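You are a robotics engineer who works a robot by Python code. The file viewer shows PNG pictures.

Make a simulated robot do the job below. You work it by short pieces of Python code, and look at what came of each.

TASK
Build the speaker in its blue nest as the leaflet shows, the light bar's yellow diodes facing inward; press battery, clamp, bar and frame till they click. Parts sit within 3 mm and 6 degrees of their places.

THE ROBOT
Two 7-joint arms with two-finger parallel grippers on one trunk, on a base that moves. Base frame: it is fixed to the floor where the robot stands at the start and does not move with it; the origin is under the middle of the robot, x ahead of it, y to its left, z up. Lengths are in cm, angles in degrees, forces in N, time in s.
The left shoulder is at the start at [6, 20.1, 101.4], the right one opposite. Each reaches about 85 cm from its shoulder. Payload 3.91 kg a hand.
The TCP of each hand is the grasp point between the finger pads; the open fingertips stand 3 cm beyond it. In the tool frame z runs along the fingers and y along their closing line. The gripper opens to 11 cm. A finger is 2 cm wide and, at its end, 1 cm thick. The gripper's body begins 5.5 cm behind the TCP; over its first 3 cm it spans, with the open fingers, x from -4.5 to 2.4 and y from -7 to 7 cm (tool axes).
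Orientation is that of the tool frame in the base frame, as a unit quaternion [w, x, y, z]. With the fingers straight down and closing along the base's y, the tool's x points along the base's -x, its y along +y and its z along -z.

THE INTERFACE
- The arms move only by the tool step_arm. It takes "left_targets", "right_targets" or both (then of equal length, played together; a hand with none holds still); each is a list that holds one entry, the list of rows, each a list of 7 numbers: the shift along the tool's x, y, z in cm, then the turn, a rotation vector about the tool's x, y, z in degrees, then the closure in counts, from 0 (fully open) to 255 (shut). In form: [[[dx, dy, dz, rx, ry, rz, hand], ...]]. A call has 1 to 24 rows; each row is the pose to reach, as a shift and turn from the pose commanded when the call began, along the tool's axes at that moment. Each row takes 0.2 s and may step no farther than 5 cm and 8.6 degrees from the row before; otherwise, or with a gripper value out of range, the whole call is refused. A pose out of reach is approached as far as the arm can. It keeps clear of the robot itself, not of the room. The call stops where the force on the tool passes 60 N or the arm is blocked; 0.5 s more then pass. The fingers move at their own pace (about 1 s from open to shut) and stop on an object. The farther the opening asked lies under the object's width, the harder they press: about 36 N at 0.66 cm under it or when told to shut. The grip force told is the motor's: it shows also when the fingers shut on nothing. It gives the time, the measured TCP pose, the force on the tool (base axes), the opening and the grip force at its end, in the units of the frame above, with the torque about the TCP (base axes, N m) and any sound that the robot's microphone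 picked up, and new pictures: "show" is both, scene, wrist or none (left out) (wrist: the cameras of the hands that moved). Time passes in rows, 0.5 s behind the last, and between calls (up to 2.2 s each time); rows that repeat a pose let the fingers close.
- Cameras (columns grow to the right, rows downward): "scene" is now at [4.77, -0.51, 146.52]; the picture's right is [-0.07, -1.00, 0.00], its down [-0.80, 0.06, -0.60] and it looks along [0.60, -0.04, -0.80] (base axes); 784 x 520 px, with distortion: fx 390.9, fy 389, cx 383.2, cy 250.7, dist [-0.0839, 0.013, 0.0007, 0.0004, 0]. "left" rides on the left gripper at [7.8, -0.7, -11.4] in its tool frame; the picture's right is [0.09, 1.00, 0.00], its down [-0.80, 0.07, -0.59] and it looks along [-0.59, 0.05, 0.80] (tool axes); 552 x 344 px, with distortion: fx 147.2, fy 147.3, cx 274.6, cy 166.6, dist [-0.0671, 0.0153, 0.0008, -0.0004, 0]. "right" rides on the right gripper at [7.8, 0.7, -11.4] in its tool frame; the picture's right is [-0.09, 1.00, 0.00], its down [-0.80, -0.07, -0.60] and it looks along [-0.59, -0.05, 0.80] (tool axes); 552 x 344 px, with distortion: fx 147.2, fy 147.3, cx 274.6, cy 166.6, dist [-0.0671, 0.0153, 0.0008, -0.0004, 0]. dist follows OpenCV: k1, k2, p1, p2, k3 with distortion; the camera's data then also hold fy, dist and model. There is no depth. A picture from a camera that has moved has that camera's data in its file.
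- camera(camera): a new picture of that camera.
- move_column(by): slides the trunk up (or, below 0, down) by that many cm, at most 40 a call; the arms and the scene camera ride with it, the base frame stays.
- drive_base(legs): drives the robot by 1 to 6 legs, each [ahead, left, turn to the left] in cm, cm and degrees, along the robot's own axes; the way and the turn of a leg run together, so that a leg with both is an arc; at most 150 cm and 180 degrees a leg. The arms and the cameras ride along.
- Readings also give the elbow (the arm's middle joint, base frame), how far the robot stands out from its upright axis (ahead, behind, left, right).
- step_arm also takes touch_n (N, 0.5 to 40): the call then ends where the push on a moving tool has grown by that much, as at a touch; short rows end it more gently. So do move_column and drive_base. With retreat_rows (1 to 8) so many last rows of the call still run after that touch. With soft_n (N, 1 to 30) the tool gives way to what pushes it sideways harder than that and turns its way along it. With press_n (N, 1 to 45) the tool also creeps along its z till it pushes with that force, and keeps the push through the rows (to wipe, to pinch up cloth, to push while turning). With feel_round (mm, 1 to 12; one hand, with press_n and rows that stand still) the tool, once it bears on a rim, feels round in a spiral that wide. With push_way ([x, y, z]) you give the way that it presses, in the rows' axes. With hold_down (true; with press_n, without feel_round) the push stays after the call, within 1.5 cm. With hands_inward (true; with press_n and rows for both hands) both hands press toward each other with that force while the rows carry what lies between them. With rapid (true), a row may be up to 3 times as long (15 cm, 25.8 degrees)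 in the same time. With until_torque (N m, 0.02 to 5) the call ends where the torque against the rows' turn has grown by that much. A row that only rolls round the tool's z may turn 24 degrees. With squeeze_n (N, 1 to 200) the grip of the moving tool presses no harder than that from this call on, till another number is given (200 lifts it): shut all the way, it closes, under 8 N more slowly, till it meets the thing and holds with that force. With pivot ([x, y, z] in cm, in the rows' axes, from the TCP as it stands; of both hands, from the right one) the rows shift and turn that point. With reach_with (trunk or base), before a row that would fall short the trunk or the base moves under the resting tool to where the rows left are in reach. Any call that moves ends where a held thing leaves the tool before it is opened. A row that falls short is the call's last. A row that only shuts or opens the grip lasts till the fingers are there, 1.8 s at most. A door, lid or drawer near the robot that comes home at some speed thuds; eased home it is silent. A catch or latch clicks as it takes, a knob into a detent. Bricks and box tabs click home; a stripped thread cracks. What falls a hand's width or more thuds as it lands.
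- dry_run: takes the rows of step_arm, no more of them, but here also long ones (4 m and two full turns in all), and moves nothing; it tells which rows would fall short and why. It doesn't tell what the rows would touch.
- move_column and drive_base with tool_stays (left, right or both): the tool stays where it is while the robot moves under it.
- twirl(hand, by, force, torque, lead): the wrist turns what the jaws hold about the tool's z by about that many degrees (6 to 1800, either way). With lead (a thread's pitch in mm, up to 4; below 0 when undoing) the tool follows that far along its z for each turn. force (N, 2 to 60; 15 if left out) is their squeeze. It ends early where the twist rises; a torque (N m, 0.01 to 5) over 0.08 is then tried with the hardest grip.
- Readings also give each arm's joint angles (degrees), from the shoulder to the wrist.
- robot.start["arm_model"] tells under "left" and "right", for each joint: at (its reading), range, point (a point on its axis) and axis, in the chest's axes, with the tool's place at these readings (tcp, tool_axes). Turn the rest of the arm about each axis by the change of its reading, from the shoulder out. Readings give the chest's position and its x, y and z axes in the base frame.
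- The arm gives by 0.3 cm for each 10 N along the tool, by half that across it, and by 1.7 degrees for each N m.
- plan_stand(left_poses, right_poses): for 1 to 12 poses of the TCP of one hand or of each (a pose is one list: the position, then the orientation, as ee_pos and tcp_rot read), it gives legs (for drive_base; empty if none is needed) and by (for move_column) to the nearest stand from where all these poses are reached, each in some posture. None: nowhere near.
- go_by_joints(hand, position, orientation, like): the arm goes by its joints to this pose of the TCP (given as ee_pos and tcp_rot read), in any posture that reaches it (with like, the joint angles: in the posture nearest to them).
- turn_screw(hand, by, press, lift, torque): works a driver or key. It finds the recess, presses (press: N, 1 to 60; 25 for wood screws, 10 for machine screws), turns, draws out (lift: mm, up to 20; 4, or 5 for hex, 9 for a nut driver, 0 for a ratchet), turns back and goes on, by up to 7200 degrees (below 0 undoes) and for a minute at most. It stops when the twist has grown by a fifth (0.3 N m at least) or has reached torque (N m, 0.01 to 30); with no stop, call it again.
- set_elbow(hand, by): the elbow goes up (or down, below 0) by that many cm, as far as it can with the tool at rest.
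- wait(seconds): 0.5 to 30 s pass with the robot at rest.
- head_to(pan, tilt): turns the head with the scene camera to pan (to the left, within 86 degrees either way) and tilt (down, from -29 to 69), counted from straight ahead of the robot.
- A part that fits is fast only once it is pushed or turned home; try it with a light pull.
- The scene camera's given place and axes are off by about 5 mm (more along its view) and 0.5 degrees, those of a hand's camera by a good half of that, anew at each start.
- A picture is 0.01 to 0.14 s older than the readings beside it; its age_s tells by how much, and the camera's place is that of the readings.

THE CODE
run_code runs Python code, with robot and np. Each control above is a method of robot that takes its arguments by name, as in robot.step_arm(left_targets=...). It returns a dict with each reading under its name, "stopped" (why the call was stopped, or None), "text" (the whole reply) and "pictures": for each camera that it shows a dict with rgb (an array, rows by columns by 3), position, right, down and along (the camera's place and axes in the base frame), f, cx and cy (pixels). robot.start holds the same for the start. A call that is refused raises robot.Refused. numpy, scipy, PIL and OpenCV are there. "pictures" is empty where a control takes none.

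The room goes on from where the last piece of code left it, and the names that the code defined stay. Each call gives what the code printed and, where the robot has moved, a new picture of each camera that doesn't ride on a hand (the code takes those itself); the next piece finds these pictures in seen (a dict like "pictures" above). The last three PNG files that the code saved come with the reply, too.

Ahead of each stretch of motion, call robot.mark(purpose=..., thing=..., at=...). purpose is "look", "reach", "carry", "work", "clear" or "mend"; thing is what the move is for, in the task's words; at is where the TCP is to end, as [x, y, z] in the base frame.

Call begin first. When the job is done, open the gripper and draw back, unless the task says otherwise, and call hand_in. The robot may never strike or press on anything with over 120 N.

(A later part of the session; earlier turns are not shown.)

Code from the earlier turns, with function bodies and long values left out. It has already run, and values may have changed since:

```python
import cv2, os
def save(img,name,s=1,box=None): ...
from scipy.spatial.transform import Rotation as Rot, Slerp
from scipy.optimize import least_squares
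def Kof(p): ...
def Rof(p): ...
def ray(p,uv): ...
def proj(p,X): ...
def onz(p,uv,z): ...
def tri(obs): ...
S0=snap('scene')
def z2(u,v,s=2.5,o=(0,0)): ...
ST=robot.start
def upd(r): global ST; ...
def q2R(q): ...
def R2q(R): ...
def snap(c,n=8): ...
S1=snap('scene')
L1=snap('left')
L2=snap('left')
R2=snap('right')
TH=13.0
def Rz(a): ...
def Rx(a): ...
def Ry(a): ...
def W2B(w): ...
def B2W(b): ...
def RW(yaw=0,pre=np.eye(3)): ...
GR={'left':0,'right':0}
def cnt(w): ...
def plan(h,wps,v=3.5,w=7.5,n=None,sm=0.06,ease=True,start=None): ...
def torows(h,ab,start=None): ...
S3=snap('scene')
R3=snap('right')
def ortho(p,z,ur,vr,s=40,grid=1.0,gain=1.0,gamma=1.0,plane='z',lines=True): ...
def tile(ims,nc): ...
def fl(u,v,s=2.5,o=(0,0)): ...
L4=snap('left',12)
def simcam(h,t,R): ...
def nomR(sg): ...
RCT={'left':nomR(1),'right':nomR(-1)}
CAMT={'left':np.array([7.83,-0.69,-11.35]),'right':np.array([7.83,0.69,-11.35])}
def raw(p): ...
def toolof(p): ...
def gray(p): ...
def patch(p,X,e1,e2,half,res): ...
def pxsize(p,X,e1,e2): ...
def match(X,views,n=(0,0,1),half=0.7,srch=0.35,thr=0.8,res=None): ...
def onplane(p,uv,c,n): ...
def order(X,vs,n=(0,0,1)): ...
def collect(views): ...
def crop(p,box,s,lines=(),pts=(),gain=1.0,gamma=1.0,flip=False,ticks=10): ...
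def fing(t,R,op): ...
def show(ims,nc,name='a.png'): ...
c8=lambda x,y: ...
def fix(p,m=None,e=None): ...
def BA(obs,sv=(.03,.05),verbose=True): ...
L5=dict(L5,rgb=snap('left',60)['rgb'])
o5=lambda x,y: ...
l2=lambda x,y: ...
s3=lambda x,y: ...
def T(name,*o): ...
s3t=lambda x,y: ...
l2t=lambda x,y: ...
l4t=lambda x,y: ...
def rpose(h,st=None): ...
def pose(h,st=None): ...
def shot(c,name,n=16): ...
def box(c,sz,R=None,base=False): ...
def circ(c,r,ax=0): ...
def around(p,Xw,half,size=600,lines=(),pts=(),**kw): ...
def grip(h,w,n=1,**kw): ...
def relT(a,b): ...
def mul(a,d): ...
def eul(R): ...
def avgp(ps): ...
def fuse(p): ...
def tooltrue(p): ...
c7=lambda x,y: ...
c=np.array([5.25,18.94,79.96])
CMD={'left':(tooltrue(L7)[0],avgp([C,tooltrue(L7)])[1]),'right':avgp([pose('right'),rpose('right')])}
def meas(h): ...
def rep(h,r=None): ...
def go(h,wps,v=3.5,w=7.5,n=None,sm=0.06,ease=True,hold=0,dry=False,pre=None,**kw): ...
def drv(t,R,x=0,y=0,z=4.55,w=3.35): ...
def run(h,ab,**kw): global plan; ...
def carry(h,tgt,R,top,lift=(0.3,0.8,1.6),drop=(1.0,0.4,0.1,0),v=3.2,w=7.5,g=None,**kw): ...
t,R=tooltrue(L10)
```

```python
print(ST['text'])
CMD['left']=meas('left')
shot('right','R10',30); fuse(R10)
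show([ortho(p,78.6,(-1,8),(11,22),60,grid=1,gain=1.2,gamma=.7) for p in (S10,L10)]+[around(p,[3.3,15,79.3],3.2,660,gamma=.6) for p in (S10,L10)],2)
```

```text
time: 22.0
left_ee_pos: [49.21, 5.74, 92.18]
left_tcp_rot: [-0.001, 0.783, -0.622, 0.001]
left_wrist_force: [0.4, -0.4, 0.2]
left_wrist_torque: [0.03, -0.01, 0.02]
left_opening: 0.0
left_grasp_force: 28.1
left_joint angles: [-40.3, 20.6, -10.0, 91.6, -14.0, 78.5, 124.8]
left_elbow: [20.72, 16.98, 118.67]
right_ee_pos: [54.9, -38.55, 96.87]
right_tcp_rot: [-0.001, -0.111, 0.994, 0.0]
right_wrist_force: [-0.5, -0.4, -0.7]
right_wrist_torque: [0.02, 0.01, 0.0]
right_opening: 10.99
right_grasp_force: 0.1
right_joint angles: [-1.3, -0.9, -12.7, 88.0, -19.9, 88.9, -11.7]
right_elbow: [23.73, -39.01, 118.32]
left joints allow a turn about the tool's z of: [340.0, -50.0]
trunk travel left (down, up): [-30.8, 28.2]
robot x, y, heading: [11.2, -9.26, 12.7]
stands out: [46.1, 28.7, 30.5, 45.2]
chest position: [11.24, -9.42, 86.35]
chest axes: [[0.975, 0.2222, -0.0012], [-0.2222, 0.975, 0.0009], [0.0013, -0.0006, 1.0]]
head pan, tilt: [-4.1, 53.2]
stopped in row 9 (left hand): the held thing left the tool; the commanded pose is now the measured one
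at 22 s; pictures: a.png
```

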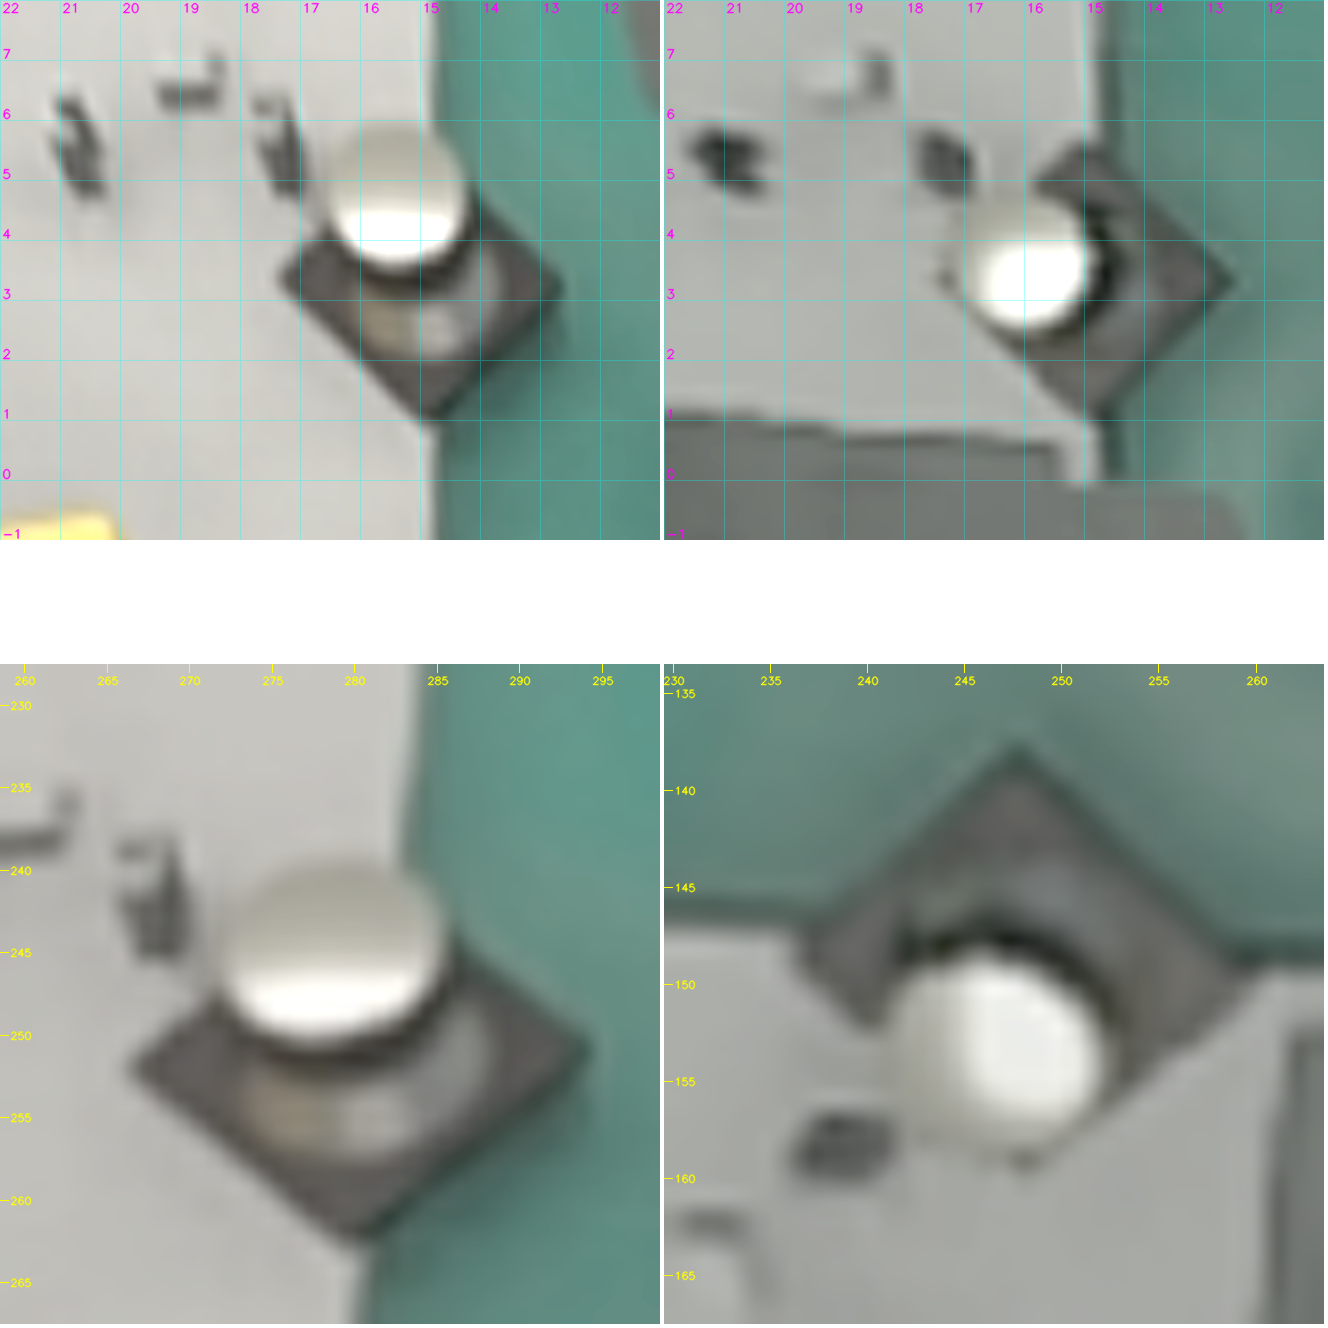

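```python
from scipy.ndimage import map_coordinates
def chan(p,ch):
    key='ch'+ch
    if key not in p:
        a=p['rgb'].astype(np.float32)
        p[key]={'g':gray(p),'r':a[...,0],'b':a[...,2],'o':a[...,0]-a[...,2],'gr':a[...,1]-a[...,0]}[ch]
    return p[key]
def edgepts(p,A,B,bright,srch=2.0,thr=15,ch='g',step=2.0):
    A=np.array(A,float);B=np.array(B,float); H,Wd=p['rgb'].shape[:2]
    s=np.linspace(0,1,200); X=A+s[:,None]*(B-A); d=X-p['position']; ok=(d@p['along'])/np.linalg.norm(d,axis=1)>0.45
    uv=proj(p,X); ok&=(uv[:,0]>4)&(uv[:,0]<Wd-5)&(uv[:,1]>4)&(uv[:,1]<H-5)
    if p['cam']!='scene':
        lim=179+(uv[:,0]-180)*.065 if p['cam']=='left' else 192-(uv[:,0]-180)*.065
        ok&=~((uv[:,1]>lim-4)&(uv[:,0]>120)&(uv[:,0]<430))
    if ok.sum()<2: return None
    L=np.r_[0,np.cumsum(np.linalg.norm(np.diff(uv,axis=0),axis=1)*ok[1:]*ok[:-1])]
    idx=np.unique(np.searchsorted(L,np.arange(.3,L[-1],step)).clip(0,199)); idx=idx[ok[idx]]
    if len(idx)==0: return None
    X=X[idx];uv=uv[idx];s=s[idx]
    tg=proj(p,X+(B-A)*1e-3)-uv; tg/=np.linalg.norm(tg,axis=1,keepdims=True); n=np.c_[-tg[:,1],tg[:,0]]
    if bright is not None: n*=np.sign(((proj(p,X+1e-2*np.array(bright))-uv)*n).sum(1))[:,None]
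    o=np.arange(-srch-.5,srch+.51,.25); I=0
    for k in(-1,-.33,.33,1):
        q=uv[:,None]+o[None,:,None]*n[:,None]+k*tg[:,None]; I=I+cv2.remap(chan(p,ch),q[...,0].astype(np.float32),q[...,1].astype(np.float32),cv2.INTER_CUBIC)/4
    G=I[:,4:]-I[:,:-4]; oo=o[2:-2]
    if bright is None: G=np.abs(G)
    j=G.argmax(1); r=np.arange(len(j)); g=G[r,j]; ok=(j>0)&(j<G.shape[1]-1)&(g>thr)
    w=np.clip(G-0.5*g[:,None],0,None)*(np.abs(oo[None]-oo[j][:,None])<1.6); off=(w*oo).sum(1)/(w.sum(1)+1e-9)
    if ok.sum()==0: return None
    return s[ok],(uv+off[:,None]*n)[ok],n[ok]
def Wd_(d): return Rz(TH)@np.array(d,float)
def rect(u0,u1,v0,v1,z,yaw,m,sg,thr,ch='g',c=None):
    c=np.array([(u0+u1)/2,(v0+v1)/2,0]) if c is None else c; R=Rz(yaw); f=lambda w: W2B(R@(np.array(w)-c)+c)
    return [(f([u0,v0+m,z]),f([u0,v1-m,z]),Wd_([sg,0,0]),thr,ch),(f([u1,v0+m,z]),f([u1,v1-m,z]),Wd_([-sg,0,0]),thr,ch),(f([u0+m,v0,z]),f([u1-m,v0,z]),Wd_([0,sg,0]),thr,ch),(f([u0+m,v1,z]),f([u1-m,v1,z]),Wd_([0,-sg,0]),thr,ch)]
def world(x):
    c=np.array([-.75,-1,0])
    return rect(*x[0:4],x[8],x[9],.3,-1,25,c=c)+rect(*x[4:8],x[8],x[9],1.3,1,25,'r',c=c)+rect(*x[10:14],x[14],x[15],.4,1,22,'r')
WX=np.array([-5.39,3.89,-7.47,5.42,-6.16,4.65,-8.02,6.82,83.95,0,-9.15,15.55,15.05,37.8,78.3,0])
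def efit(model,x0,views,sx,free=(),sv=(.06,.08),srch=(2.5,1.5,1.2),sel=None,pts=None,verbose=True,sig=0.5):
    x=np.array(x0,float); sx=np.array(sx,float)*np.ones(len(x)); fr=list(free); nx=len(x)
    y=np.r_[x,np.concatenate([p.get('e',np.zeros(6)) for p in fr])] if fr else x
    pri=np.r_[sx,([sv[0]]*3+[sv[1]]*3)*len(fr)]; y0=np.r_[x,np.zeros(6*len(fr))]
    def setv(y):
        for i,p in enumerate(fr): p['e']=y[nx+6*i:nx+6*i+6].copy(); fix(p)
    for sr in srch:
        setv(y); S=model(y[:nx]); D=[]
        for p in views:
            d=[]
            for i,sg in enumerate(S):
                if sel is not None and not sel(p,i,sg): continue
                e=edgepts(p,sg[0],sg[1],sg[2],sr,sg[3]*(.5 if p['cam']=='right' else 1),sg[4])
                if e is not None: d.append((np.full(len(e[0]),i),*e))
            if d: D.append((p,*[np.concatenate(a) for a in zip(*d)]))
        def f(y):
            setv(y); S=model(y[:nx]); A=np.array([s[0] for s in S]);B=np.array([s[1] for s in S]); r=[]
            for p,i,s,uv,n in D:
                e=((proj(p,A[i]+s[:,None]*(B[i]-A[i]))-uv)*n).sum(1)
                r.append(np.sign(e)*np.sqrt(np.log1p((e/.3)**2))*.3/sig)
            if pts is not None: r.append(pts(y[:nx]))
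            return np.concatenate(r+[(y-y0)/pri])
        s=least_squares(f,y,max_nfev=12,diff_step=None,x_scale=np.minimum(pri,1)); y=s.x
    f(y); sd=np.sqrt(np.diag(np.linalg.pinv(s.jac.T@s.jac)))
    if verbose:
        S=model(y[:nx]); A=np.array([s[0] for s in S]);B=np.array([s[1] for s in S])
        if nx: print('x',y[:nx],'\nsd',sd[:nx])
        for p,i,s_,uv,n in D:
            e=((proj(p,A[i]+s_[:,None]*(B[i]-A[i]))-uv)*n).sum(1)
            print(p['name'],' '.join('%d:%d/%.2f'%(k,(i==k).sum(),np.median(e[i==k])) for k in np.unique(i)),((raw(p)[1].T@p['e'][:3])@Rz(TH)).round(2) if any(p is q for q in fr) else '')
    return y[:nx]
vs=[L1,L2,L4,L5,L6,L7,L10,S0,S1,S3,S10,R2,R3]
WX=efit(world,WX,vs,.3,free=vs)
```

```text
x [-5.382  3.905 -7.467  5.424 -6.162  4.635 -8.009  6.771 83.98   0.138 -9.286 15.68  14.892 37.89  78.325  0.096] 
sd [0.021 0.025 0.022 0.021 0.021 0.025 0.023 0.021 0.027 0.038 0.023 0.034 0.023 0.034 0.032 0.031]
L1 0:26/0.12 1:22/-0.03 2:19/0.11 3:18/0.14 4:26/0.06 5:22/-0.09 6:18/-0.04 7:17/0.05 8:43/0.02 9:31/0.05 10:41/-0.01 11:40/-0.03 [-0.01  0.03  0.08]
L2 0:40/0.06 1:31/0.10 2:30/-0.02 3:26/0.16 4:40/-0.01 5:30/0.05 6:29/-0.14 7:24/0.03 8:63/0.05 10:53/0.02 11:41/-0.01 [0.06 0.04 0.03]
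L4 1:95/-0.08 2:20/-0.10 3:25/-0.07 5:87/-0.09 6:15/-0.09 7:25/-0.03 9:44/-0.09 10:66/0.04 11:31/0.08 [-0.05 -0.04 -0.04]
L5 0:62/-0.25 1:58/-0.03 2:53/-0.05 3:34/-0.19 4:60/-0.17 5:55/0.03 6:51/-0.06 7:31/-0.12 10:45/0.09 [ 0.01 -0.08  0.05]
L6 7:23/-0.04 8:40/-0.01 9:41/-0.02 10:94/-0.03 [ 0.05  0.02 -0.05]
L7 8:39/-0.02 9:40/-0.01 10:103/-0.01 [-0.03 -0.05  0.04]
L10 0:54/-0.19 1:50/-0.00 3:34/-0.12 4:56/-0.14 5:51/0.05 7:31/-0.18 8:15/-0.06 9:16/-0.09 10:42/-0.05 [ 0.   -0.03 -0.03]
S0 0:32/0.10 1:26/0.10 2:18/0.06 3:18/0.42 4:32/0.12 5:26/0.13 6:17/0.10 7:17/0.10 8:61/0.03 9:31/0.11 10:47/-0.09 11:50/-0.09 [ 0.02 -0.03  0.01]
S1 0:35/0.13 1:33/0.10 2:21/0.00 3:21/0.18 4:35/0.19 5:32/0.13 6:20/0.01 7:20/0.17 8:61/0.01 9:43/-0.00 10:53/0.01 11:55/-0.01 [ 0.01 -0.01 -0.02]
S3 0:43/0.10 1:39/0.13 2:23/0.07 3:23/0.03 4:43/0.04 5:38/0.03 6:22/0.15 7:22/0.03 8:73/-0.01 9:37/0.01 10:58/-0.00 11:61/0.00 [-0.01  0.01 -0.01]
S10 0:43/0.10 1:39/0.12 2:23/0.01 3:23/-0.16 4:43/0.02 5:38/0.02 6:22/0.17 7:22/-0.03 8:73/-0.02 9:37/-0.01 10:37/0.01 11:61/0.01 [-0.02  0.01 -0.01]
R2 0:36/0.28 1:23/0.49 2:19/0.60 3:18/0.17 4:36/0.23 5:22/0.19 6:20/0.08 7:19/0.29 8:64/-0.02 9:1/-0.60 10:45/0.26 11:60/0.07 [-0.05  0.09 -0.02]
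R3 0:41/0.23 1:30/0.42 2:25/0.27 3:34/0.23 4:44/0.26 5:29/0.30 6:23/0.44 7:34/0.15 9:41/0.10 10:56/-0.09 [ 0.03  0.03 -0.03]
at 22 s; pictures: none, as the robot has not moved
```

```python
TH=13.12; WX[9]-=.12; WX[15]-=.12
WX=efit(world,WX,vs,.3,free=vs,verbose=False); print(WX)
def locate(p,verbose=True):
    fuse(p); efit(lambda x: world(WX),[],[p],1,free=[p],verbose=verbose,sv=(.1,.08))
    if p['cam']!='scene':
        t,R=tooltrue(p)
        if verbose: print(' tool',B2W(t).round(3),eul(R).round(2))
        return t,R
pa=lambda p,Xw,half,size,x,y: None
def unround(p,Xw,half,size,x,y):
    X=W2B(Xw); uv=proj(p,X)[0]; d=np.linalg.norm(X-p['position']); ca=(X-p['position'])@p['along']/d
    hp=int(half*p['f']/d/ca**1.3)+1; H,Wd=p['rgb'].shape[:2]
    x0=int(np.clip(uv[0]-hp,0,Wd-2*hp)); y0=int(np.clip(uv[1]-hp,0,H-2*hp))
    return z2(x,y,size/(2*hp),(x0,y0))
T('mag',(S10,(278.8,244.8)),(L10,(246.8,153.5)))
T('right',(S10,(294.7,250.5)),(L10,(247.8,137.6)))
T('left',(S10,(266,251.8)),(L10,(248,160)))
T('front',(S10,(280.2,262.4)),(L10,(260.6,149.8)))
def lying(x):
    R=Rz(x[3])@np.eye(3); R=Rx(x[4])@Ry(x[5])@R; c=x[:3]
    return box(c,(3.35,3.35,.28),R)+[W2B((B2W(circ([0,0,h],r,2)))@R.T+c) for h,r in((1.95,1.1),(.85,1.1),(.14,1.45))]
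x=np.array([3.3,15.0,78.46,44,0,0])
show([around(p,[3.3,15,79.3],3.2,660,lying(x),gamma=.6) for p in (S10,L10)],2)
show([ortho(p,81.9,(-5.8,-3.6),(-7.6,5.6),125,grid=.5,gain=1.7,gamma=1,lines=False) for p in (L5,L10)]+[ortho(p,82.85,(-5.8,-3.6),(-7.6,5.6),125,grid=.5,gain=1.7,gamma=1,lines=False) for p in (L5,L10)],1,'b.png')
```

```text
[-5.384  3.903 -7.465  5.425 -6.164  4.633 -8.008  6.773 83.98   0.021 -9.232 15.735 14.885 37.883 78.325 -0.022]
mag [ 3.32 14.85 80.34] [[0.2, 0.2], [-0.1, 0.2]]
right [ 3.38 12.55 78.45] [[0.3, 0.2], [-0.1, 0.3]]
left [ 3.38 17.42 78.62] [[-0.1, -0.0], [0.0, -0.0]]
front [ 0.89 14.77 78.73] [[0.1, 0.1], [-0.1, 0.1]]
at 22 s; pictures: a.png, b.png
```

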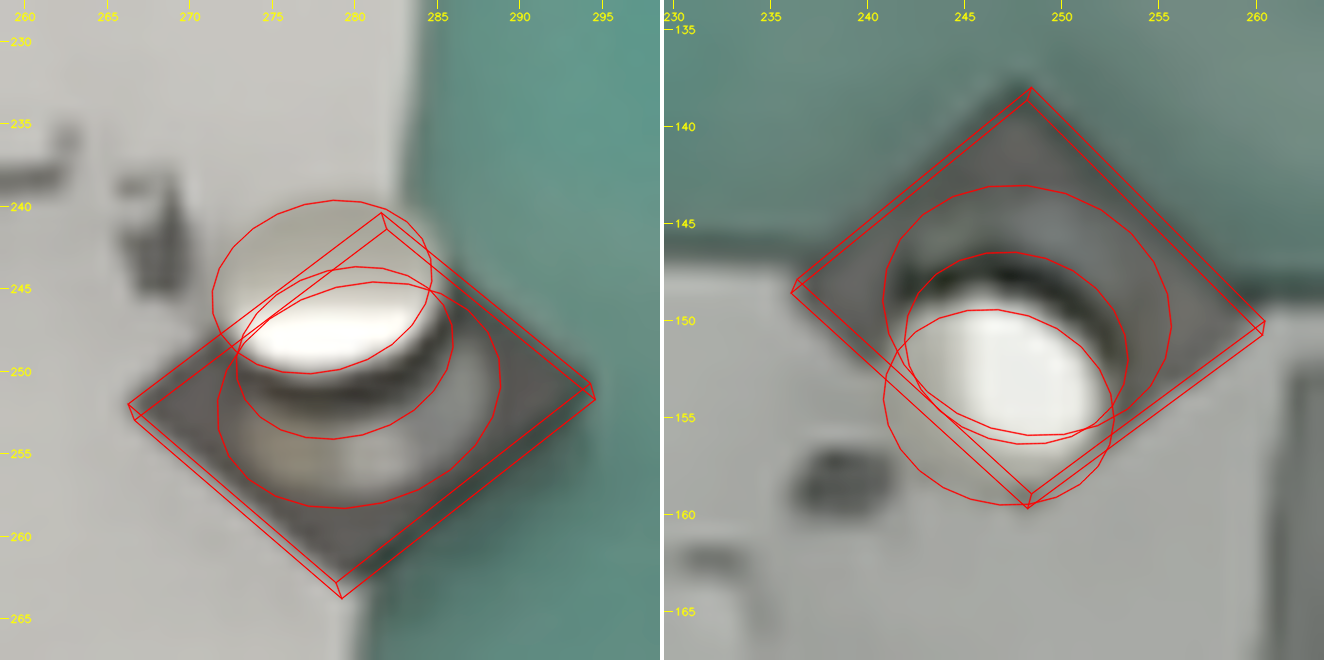

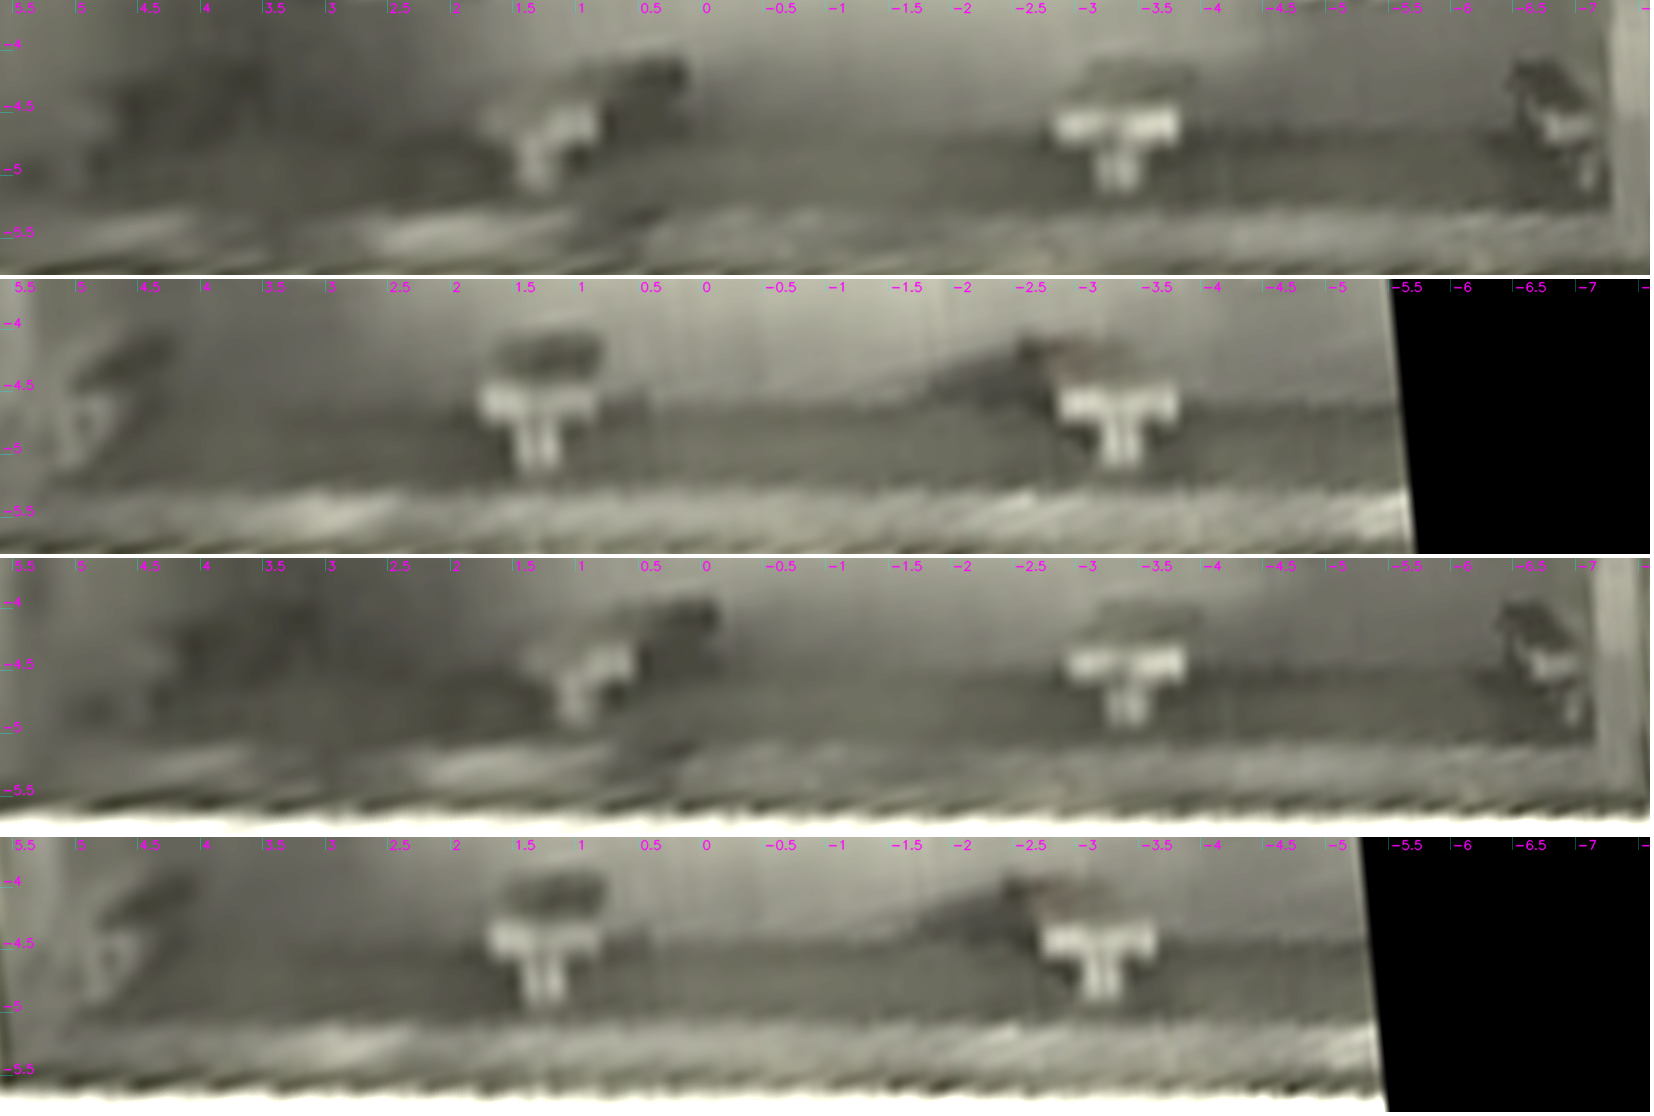

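```python
def bpts(x0,x1,y0,y1,z0,z1,st=0.5):
    g=np.array(np.meshgrid(*[np.linspace(a,b,max(2,int((b-a)/st)+2)) for a,b in((x0,x1),(y0,y1),(z0,z1))])).reshape(3,-1).T
    on=(np.isclose(g,[x0,y0,z0])|np.isclose(g,[x1,y1,z1])).any(1); return g[on]
def handpts(h,op):
    o=op/2
    d={'f+':np.r_[bpts(-1.05,1.05,o,o+1,.5,3.1,.25),bpts(-1.05,1.05,o,o+1.45,-5.5,.5)],'body':np.r_[bpts(-4.5,2.4,-7,7,-8.5,-5.5,1),bpts(-4.5,3,-7,7,-11,-8.5,1),bpts(-4.5,4.5,-4.5,4.5,-24,-11,1.5)]}
    d['f-']=d['f+']*[1,-1,1]
    d['cam']=bpts(-2.3,2.3,-2.3,2.3,-3,.5,1)@RCT[h]+CAMT[h]
    return d
OB={'table':[-13,40,-60,70,70,78.02],'tray':[-9.25,15.75,14.88,37.9,70,78.33],'nest':[-7.7,6.2,-9.6,8.4,70,79.8],
    'rimF':[-6.17,-5.38,-8,6.8,70,83.98],'rimB':[3.9,4.64,-8,6.8,70,83.98],'rimL':[-6.17,4.64,5.42,6.8,70,83.98],'rimR':[-6.17,4.64,-8,-7.46,70,83.98],
    'ledF':[-6,-5.1,-8,6.8,70,82.88],'ledB':[3.3,4.6,-8,6.8,70,82.88],'ledL':[-6,4.6,5.1,6.8,70,82.88],'ledR':[-6,4.6,-8,-7.15,70,82.88],
    'foam':[-5.8,-2.4,18.8,22.1,70,81.3],'rad':[4.7,5.7,24,28.8,70,81.75],'drv2':[4.8,7.3,31.7,36,70,81.7],'pcb':[12,13.3,25.8,36,70,81.9],'clamp':[9.8,13.2,20,23,70,80.9],'bat':[-1.6,0.6,28.5,35.6,70,80.6],
    'postR':[4.85,5.75,16.95,17.55,70,79.35],'postL':[4.85,5.75,20.35,20.95,70,79.35],'leaf':[20,40,-37,6,70,107],'sheets':[-9.6,14.5,-43,-13,70,82.2]}
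def clear(h,ab,ops=None,skip=(),top=6,sub=2):
    res={}; seq=[(CMD[h][0],CMD[h][1],GR[h])]+list(ab) if sub else [ab[0]]+list(ab); sub=max(sub,1)
    for i,(a,b) in enumerate(zip(seq[:-1],seq[1:])):
        sl=Slerp([0,1],Rot.from_matrix([a[1],b[1]]))
        for s in np.linspace(0,1,sub+1)[1:]:
            t=a[0]+s*(b[0]-a[0]); R=sl(s).as_matrix(); op=ops if ops is not None else 11*(1-b[2]/255)
            for k,P_ in handpts(h,op).items():
                w=B2W(t+P_@R.T)
                for n,o in OB.items():
                    if n in skip: continue
                    q=np.maximum(np.array(o[0::2])-w,w-np.array(o[1::2])); d=(np.linalg.norm(np.maximum(q,0),axis=1)+np.minimum(q.max(1),0)).min()
                    if d<res.get((k,n),(9,))[0]: res[(k,n)]=(round(float(d),2),i)
    print('clear',len(ab),sorted([(v[0],v[1],*k) for k,v in res.items()])[:top])
TIP=3.1
Rp=RW(0,Rz(-45)@Ry(-50)); bW=np.array([-1,1,0])/2**.5
print(Rp.T@Rz(TH))
tip=W2B(np.array([3.34,14.9,78.46+1.48])-0.3*bW); tp=tip-Rp[:,2]*TIP; pre=tp-Rp[:,2]*3
sl=Slerp([0,1],Rot.from_matrix([CMD['left'][1],Rp]))
wps=[(W2B([-1.5,18,89.5]),sl(.7).as_matrix(),cnt(2.8)),(pre-Rp[:,2]*1.5,sl(.96).as_matrix()),(pre,Rp)]
ab=go('left',wps,dry=True); clear('left',ab); clear('left',[(tp,Rp,cnt(2.8))],sub=0)
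Rq=RW(0,Ry(40)); tq=W2B(np.array([5.28,18.95,80.02])+[1.48,0,-.3])-Rq[:,2]*TIP
clear('left',[(tq,Rq,cnt(2.8))],sub=0)
print(robot.dry_run(left_targets=[torows('left',[(tp,Rp,0),(tp+[0,0,5],Rp,0),(tq+[0,0,3],Rq,0),(tq,Rq,0)],CMD['left'])])['text'])
```

```text
[[-0.455  0.455 -0.766]
 [ 0.707  0.707  0.   ]
 [ 0.542 -0.542 -0.643]]
every row is in reach
clear 21 [(2.49, 20, 'f-', 'foam'), (2.59, 20, 'f+', 'postR'), (2.73, 20, 'f+', 'tray'), (2.73, 20, 'f-', 'tray'), (3.04, 20, 'f+', 'table'), (3.04, 20, 'f-', 'table')]
clear 1 [(0.12, 0, 'f+', 'postR'), (0.81, 0, 'f+', 'tray'), (1.07, 0, 'f-', 'tray'), (1.12, 0, 'f+', 'table'), (1.12, 0, 'f-', 'table'), (2.33, 0, 'body', 'foam')]
clear 1 [(0.56, 0, 'f+', 'clamp'), (0.72, 0, 'f+', 'tray'), (0.72, 0, 'f-', 'tray'), (0.93, 0, 'f+', 'postL'), (0.93, 0, 'f-', 'postR'), (1.03, 0, 'f+', 'table')]
left hand would fall short: row 3 (row 3: joint 6 at its end (1 is at the shoulder); short by 0.3 cm and 3.0 degrees; another posture of the arm reaches the last pose; with reach_with the robot looks for a place from which the rows are in reach)
at 22 s; pictures: scene
```

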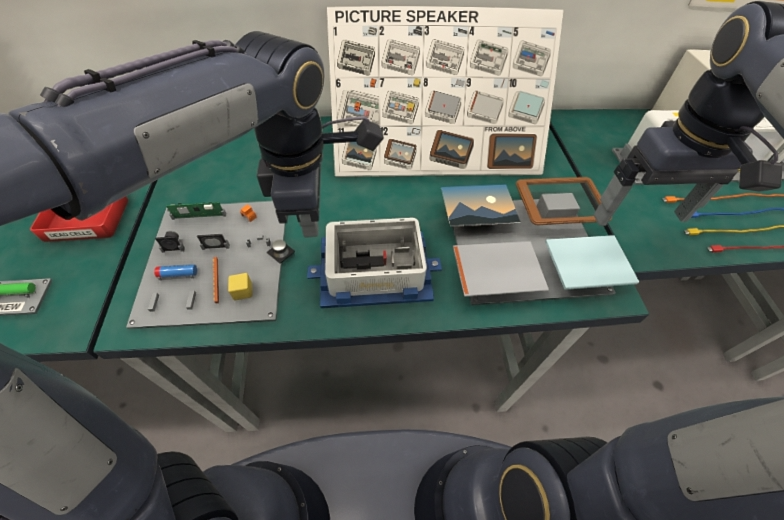

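```python
def camb(p):
    t,R=tooltrue(p); Rc=RCT[p['cam']]@R.T
    return box(t+R@CAMT[p['cam']]-1.25*Rc[2],(4.6,4.6,3.5),Rc.T,base=True)+box(t+R@[-1.05,0,-7],(6.9,14,3),R,base=True)
show([crop(S10,(240,90,400,250),5,camb(L10)),crop(S3,(60,90,240,250),5,camb(L2))],2)
AL=55
OB['bar']=[-7,1.5,24.2,26.3,70,78.9]; OB['rest']=[-8.5,-4.8,27,28.3,70,79]
Rp=RW(0,Rz(-45)@Ry(-AL)); tip=W2B(np.array([3.34,14.9,78.46+1.5])-0.3*bW); tp=tip-Rp[:,2]*TIP; pre=tp-Rp[:,2]*3
clear('left',[(tp,Rp,cnt(2.8))],sub=0,top=8)
Rq=RW(0,Ry(90-AL)); tq=W2B(np.array([5.28,18.95,80.02])+[1.5,0,-.3])-Rq[:,2]*TIP
clear('left',[(tq,Rq,cnt(2.8))],sub=0)
print(robot.dry_run(left_targets=[torows('left',[(tp,Rp,0),(tp+[0,0,5],Rp,0),(tq+[0,0,3],Rq,0),(tq,Rq,0)],CMD['left'])])['text'])
```

```text
clear 1 [(0.14, 0, 'f+', 'postR'), (0.35, 0, 'cam', 'rest'), (0.61, 0, 'cam', 'bar'), (0.77, 0, 'f+', 'tray'), (0.98, 0, 'cam', 'tray'), (1.08, 0, 'f+', 'table'), (1.08, 0, 'f-', 'table'), (1.08, 0, 'f-', 'tray')]
clear 1 [(0.75, 0, 'f+', 'clamp'), (0.79, 0, 'f+', 'tray'), (0.79, 0, 'f-', 'tray'), (0.9, 0, 'f+', 'postL'), (0.9, 0, 'f-', 'postR'), (1.1, 0, 'f+', 'table')]
every row is in reach
at 22 s; pictures: scene, a.png
```

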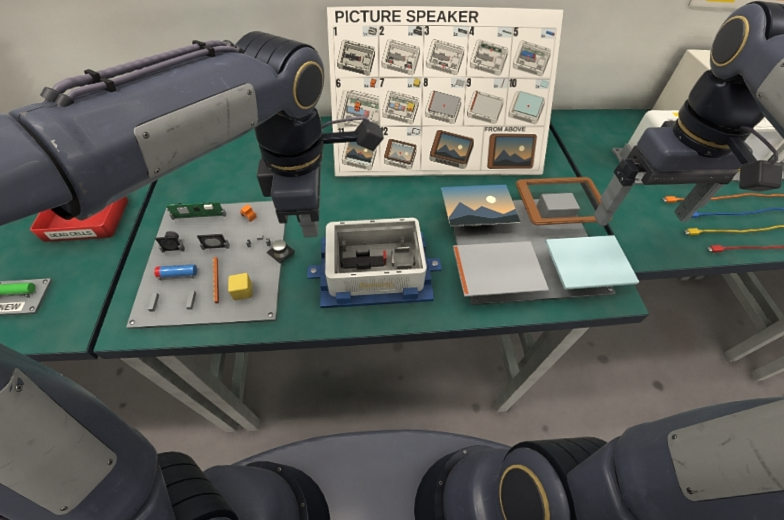

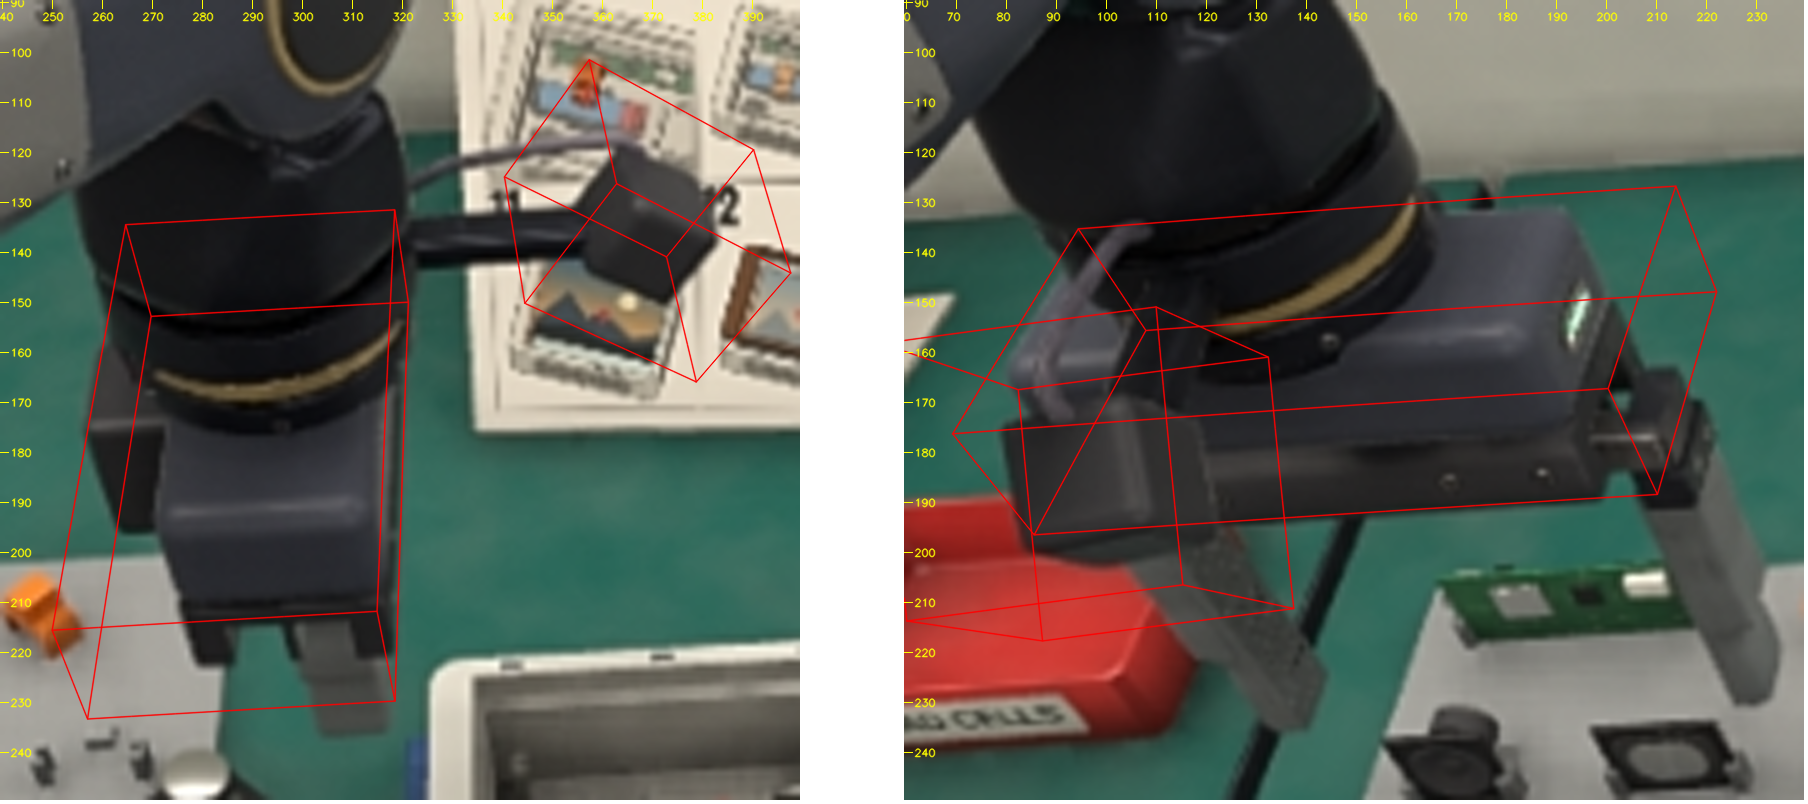

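```python
def handpts(h,op):
    o=op/2
    d={'f+':np.r_[bpts(-1.05,1.05,o,o+1,.5,3.1,.25),bpts(-1.05,1.05,o,o+1.45,-5.5,.5),bpts(-2.2,2.2,o,o+1.5,-6,-4.3)],'body':np.r_[bpts(-2.5,2.5,-5.9,5.9,-10.5,-5.5,.7),bpts(-4.5,0,-3.5,3.5,-11,-5.5,1),bpts(-4.2,4.2,-4.2,4.2,-24,-11,1.5)]}
    d['f-']=d['f+']*[1,-1,1]
    d['cam']=bpts(-1.5,1.5,-1.5,1.5,-2.5,.3,1)@RCT[h]+CAMT[h]
    return d
sl=Slerp([0,1],Rot.from_matrix([CMD['left'][1],Rp]))
pre=tp-Rp[:,2]*2.6
wps=[(W2B([-1.5,18,89.5]),sl(.7).as_matrix(),cnt(2.8)),(pre-Rp[:,2]*1.5,sl(.96).as_matrix()),(pre,Rp)]
ab=go('left',wps,dry=True); clear('left',ab)
robot.mark(purpose='mend',thing='fallen speaker driver',at=tp.tolist())
go('left',wps)
shot('left','L11',24); shot('scene','S11'); locate(L11); locate(S11)
x=np.array([3.36,14.96,78.46,44,0,0])
save(L11['rgb'][::-1,::-1],'l.png',2.5)
show([around(p,[3.3,15,79.3],3.2,800,lying(x),gamma=.6) for p in (S11,L11)],2)
```

```text
every row is in reach
clear 21 [(1.94, 20, 'f-', 'foam'), (2.12, 20, 'f+', 'postR'), (2.26, 20, 'f+', 'tray'), (2.26, 20, 'f-', 'tray'), (2.57, 20, 'f+', 'table'), (2.57, 20, 'f-', 'table')]
left t 26.6 W [ 0.17 18.03 83.11] [-60.2 -35.4 -45.6] cmd [ 0.25 17.99 83.23] F [0.  0.1 0.3] T [ 0.    0.01 -0.01] open 2.69 gf 0.1 stop  []
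L11 0:1/0.20 3:5/0.53 4:2/-0.25 5:1/-0.68 7:2/0.46 9:11/0.05 10:49/0.00 [-0.04  0.04 -0.08]
 tool [ 0.124 18.073 83.031] [-60.17 -35.39 -45.57]
S11 0:43/0.09 1:39/0.15 2:23/0.08 3:23/-0.06 4:43/0.03 5:38/0.05 6:22/0.18 7:22/0.11 8:60/-0.02 9:43/0.03 10:49/0.04 11:40/0.01 [-0.01  0.   -0.02]
at 27 s; pictures: scene, l.png, a.png
```

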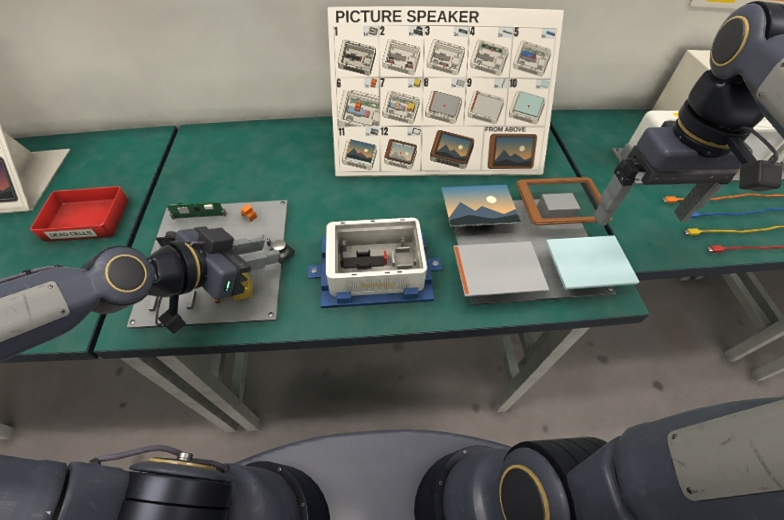

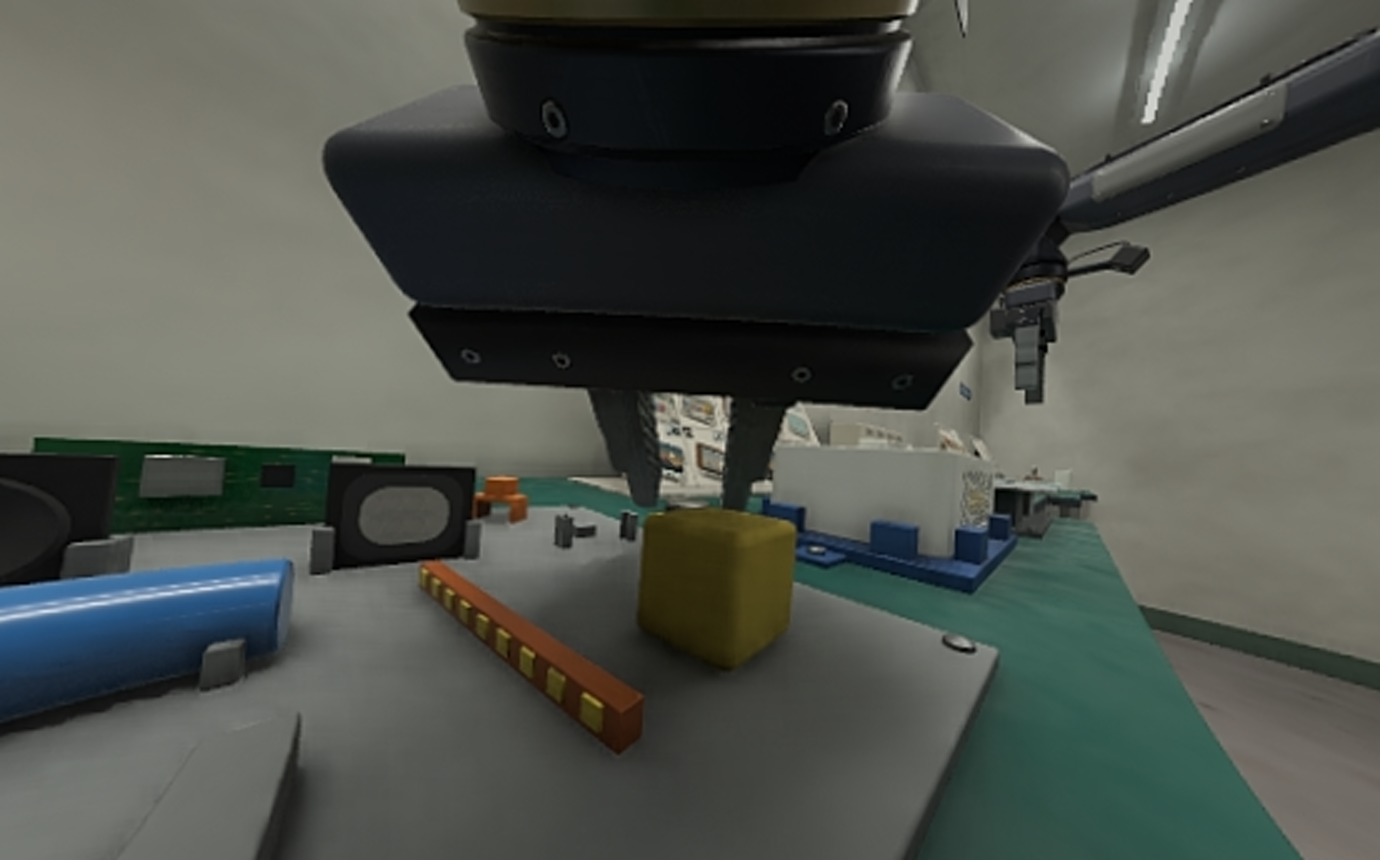

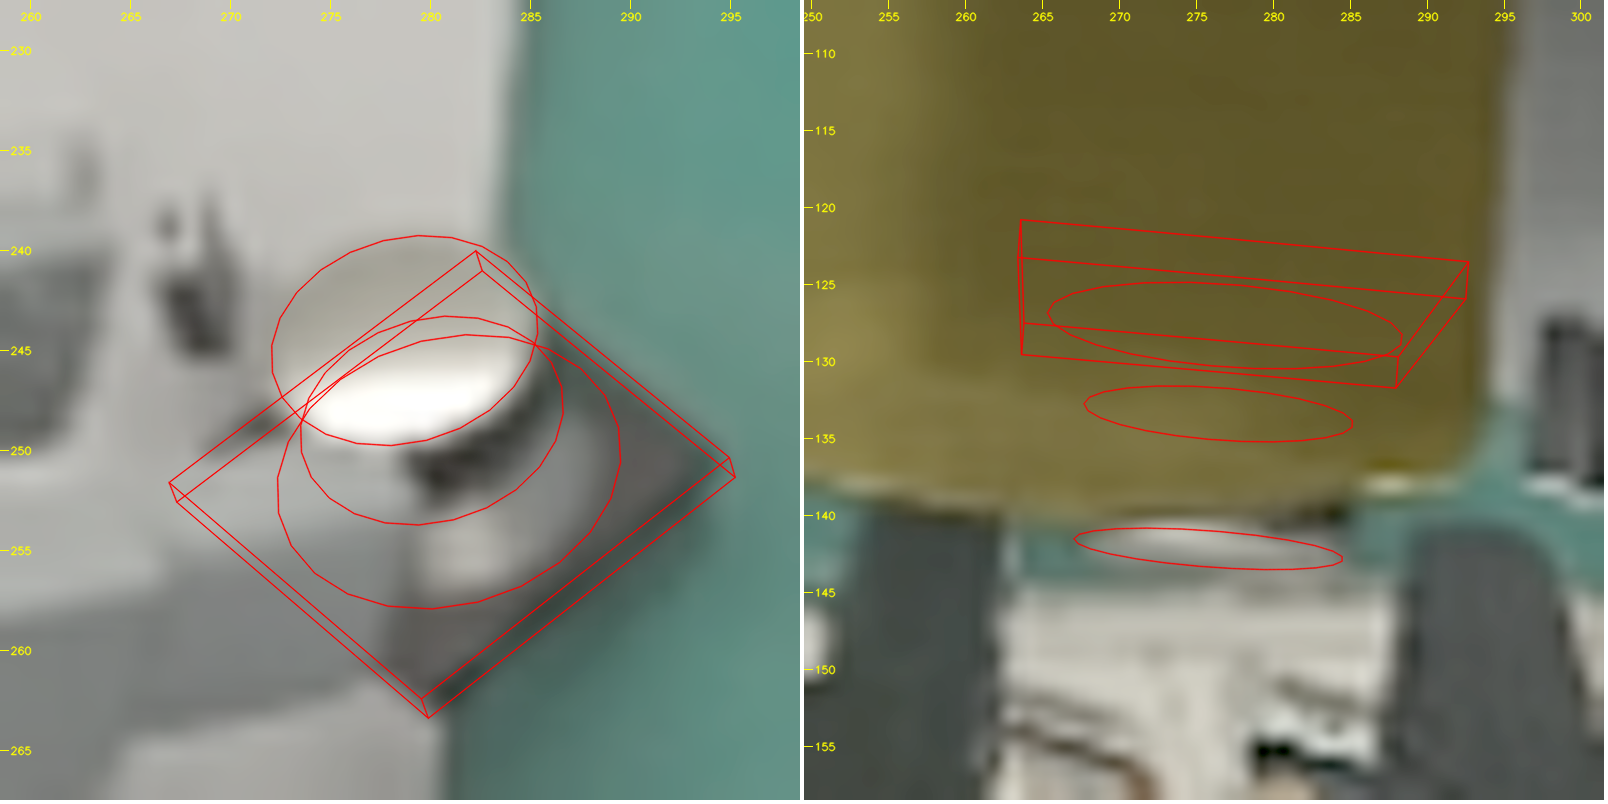

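```python
print(B2W(ST['left_elbow']),ST['left_joint angles'],ST['chest position'])
def sync(h,p,k=1.0,kr=0.5):
    t,R=tooltrue(p); c=CMD[h]
    CMD[h]=(c[0]+k*(t-c[0]),Slerp([0,1],Rot.from_matrix([c[1],R]))(kr).as_matrix())
sync('left',L11,.8)
if B2W(ST['left_elbow'])[2]>88:
    r=go('left',[(tp,Rp)],v=0.7,touch_n=3)
    if not r['stopped']: grip('left',0)
shot('left','L12',16); shot('scene','S12'); locate(L12)
show([around(p,[3.3,15,79.3],3.2,800,lying(x),gamma=.6) for p in (S12,L12)],2)
```

```text
[-33.577  46.649 109.69 ] [-98.1, -26.4, -95.3, 131.8, -11.6, 9.3, -47.4] [11.19, -9.39, 86.23]
left t 28.2 W [ 1.69 16.58 81.83] [-59.9 -35.3 -44.9] cmd [ 1.76 16.48 81.74] F [ 0.6  0.9 -0.6] T [-0.02 -0.01  0.02] open 2.69 gf 0.1 stop  []
left t 29.0 W [ 1.67 16.59 81.87] [-59.9 -35.3 -44.9] cmd [ 1.76 16.48 81.74] F [-1.1  1.2  0.3] T [-0.02 -0.01  0.04] open 2.09 gf 35.7 stop  []
L12 3:9/0.15 5:3/-0.45 7:7/0.17 8:35/-0.02 9:22/0.00 10:48/-0.01 [-0.05  0.05 -0.12]
 tool [ 1.607 16.623 81.749] [-60.03 -35.21 -44.96]
at 29 s; pictures: scene, a.png
```

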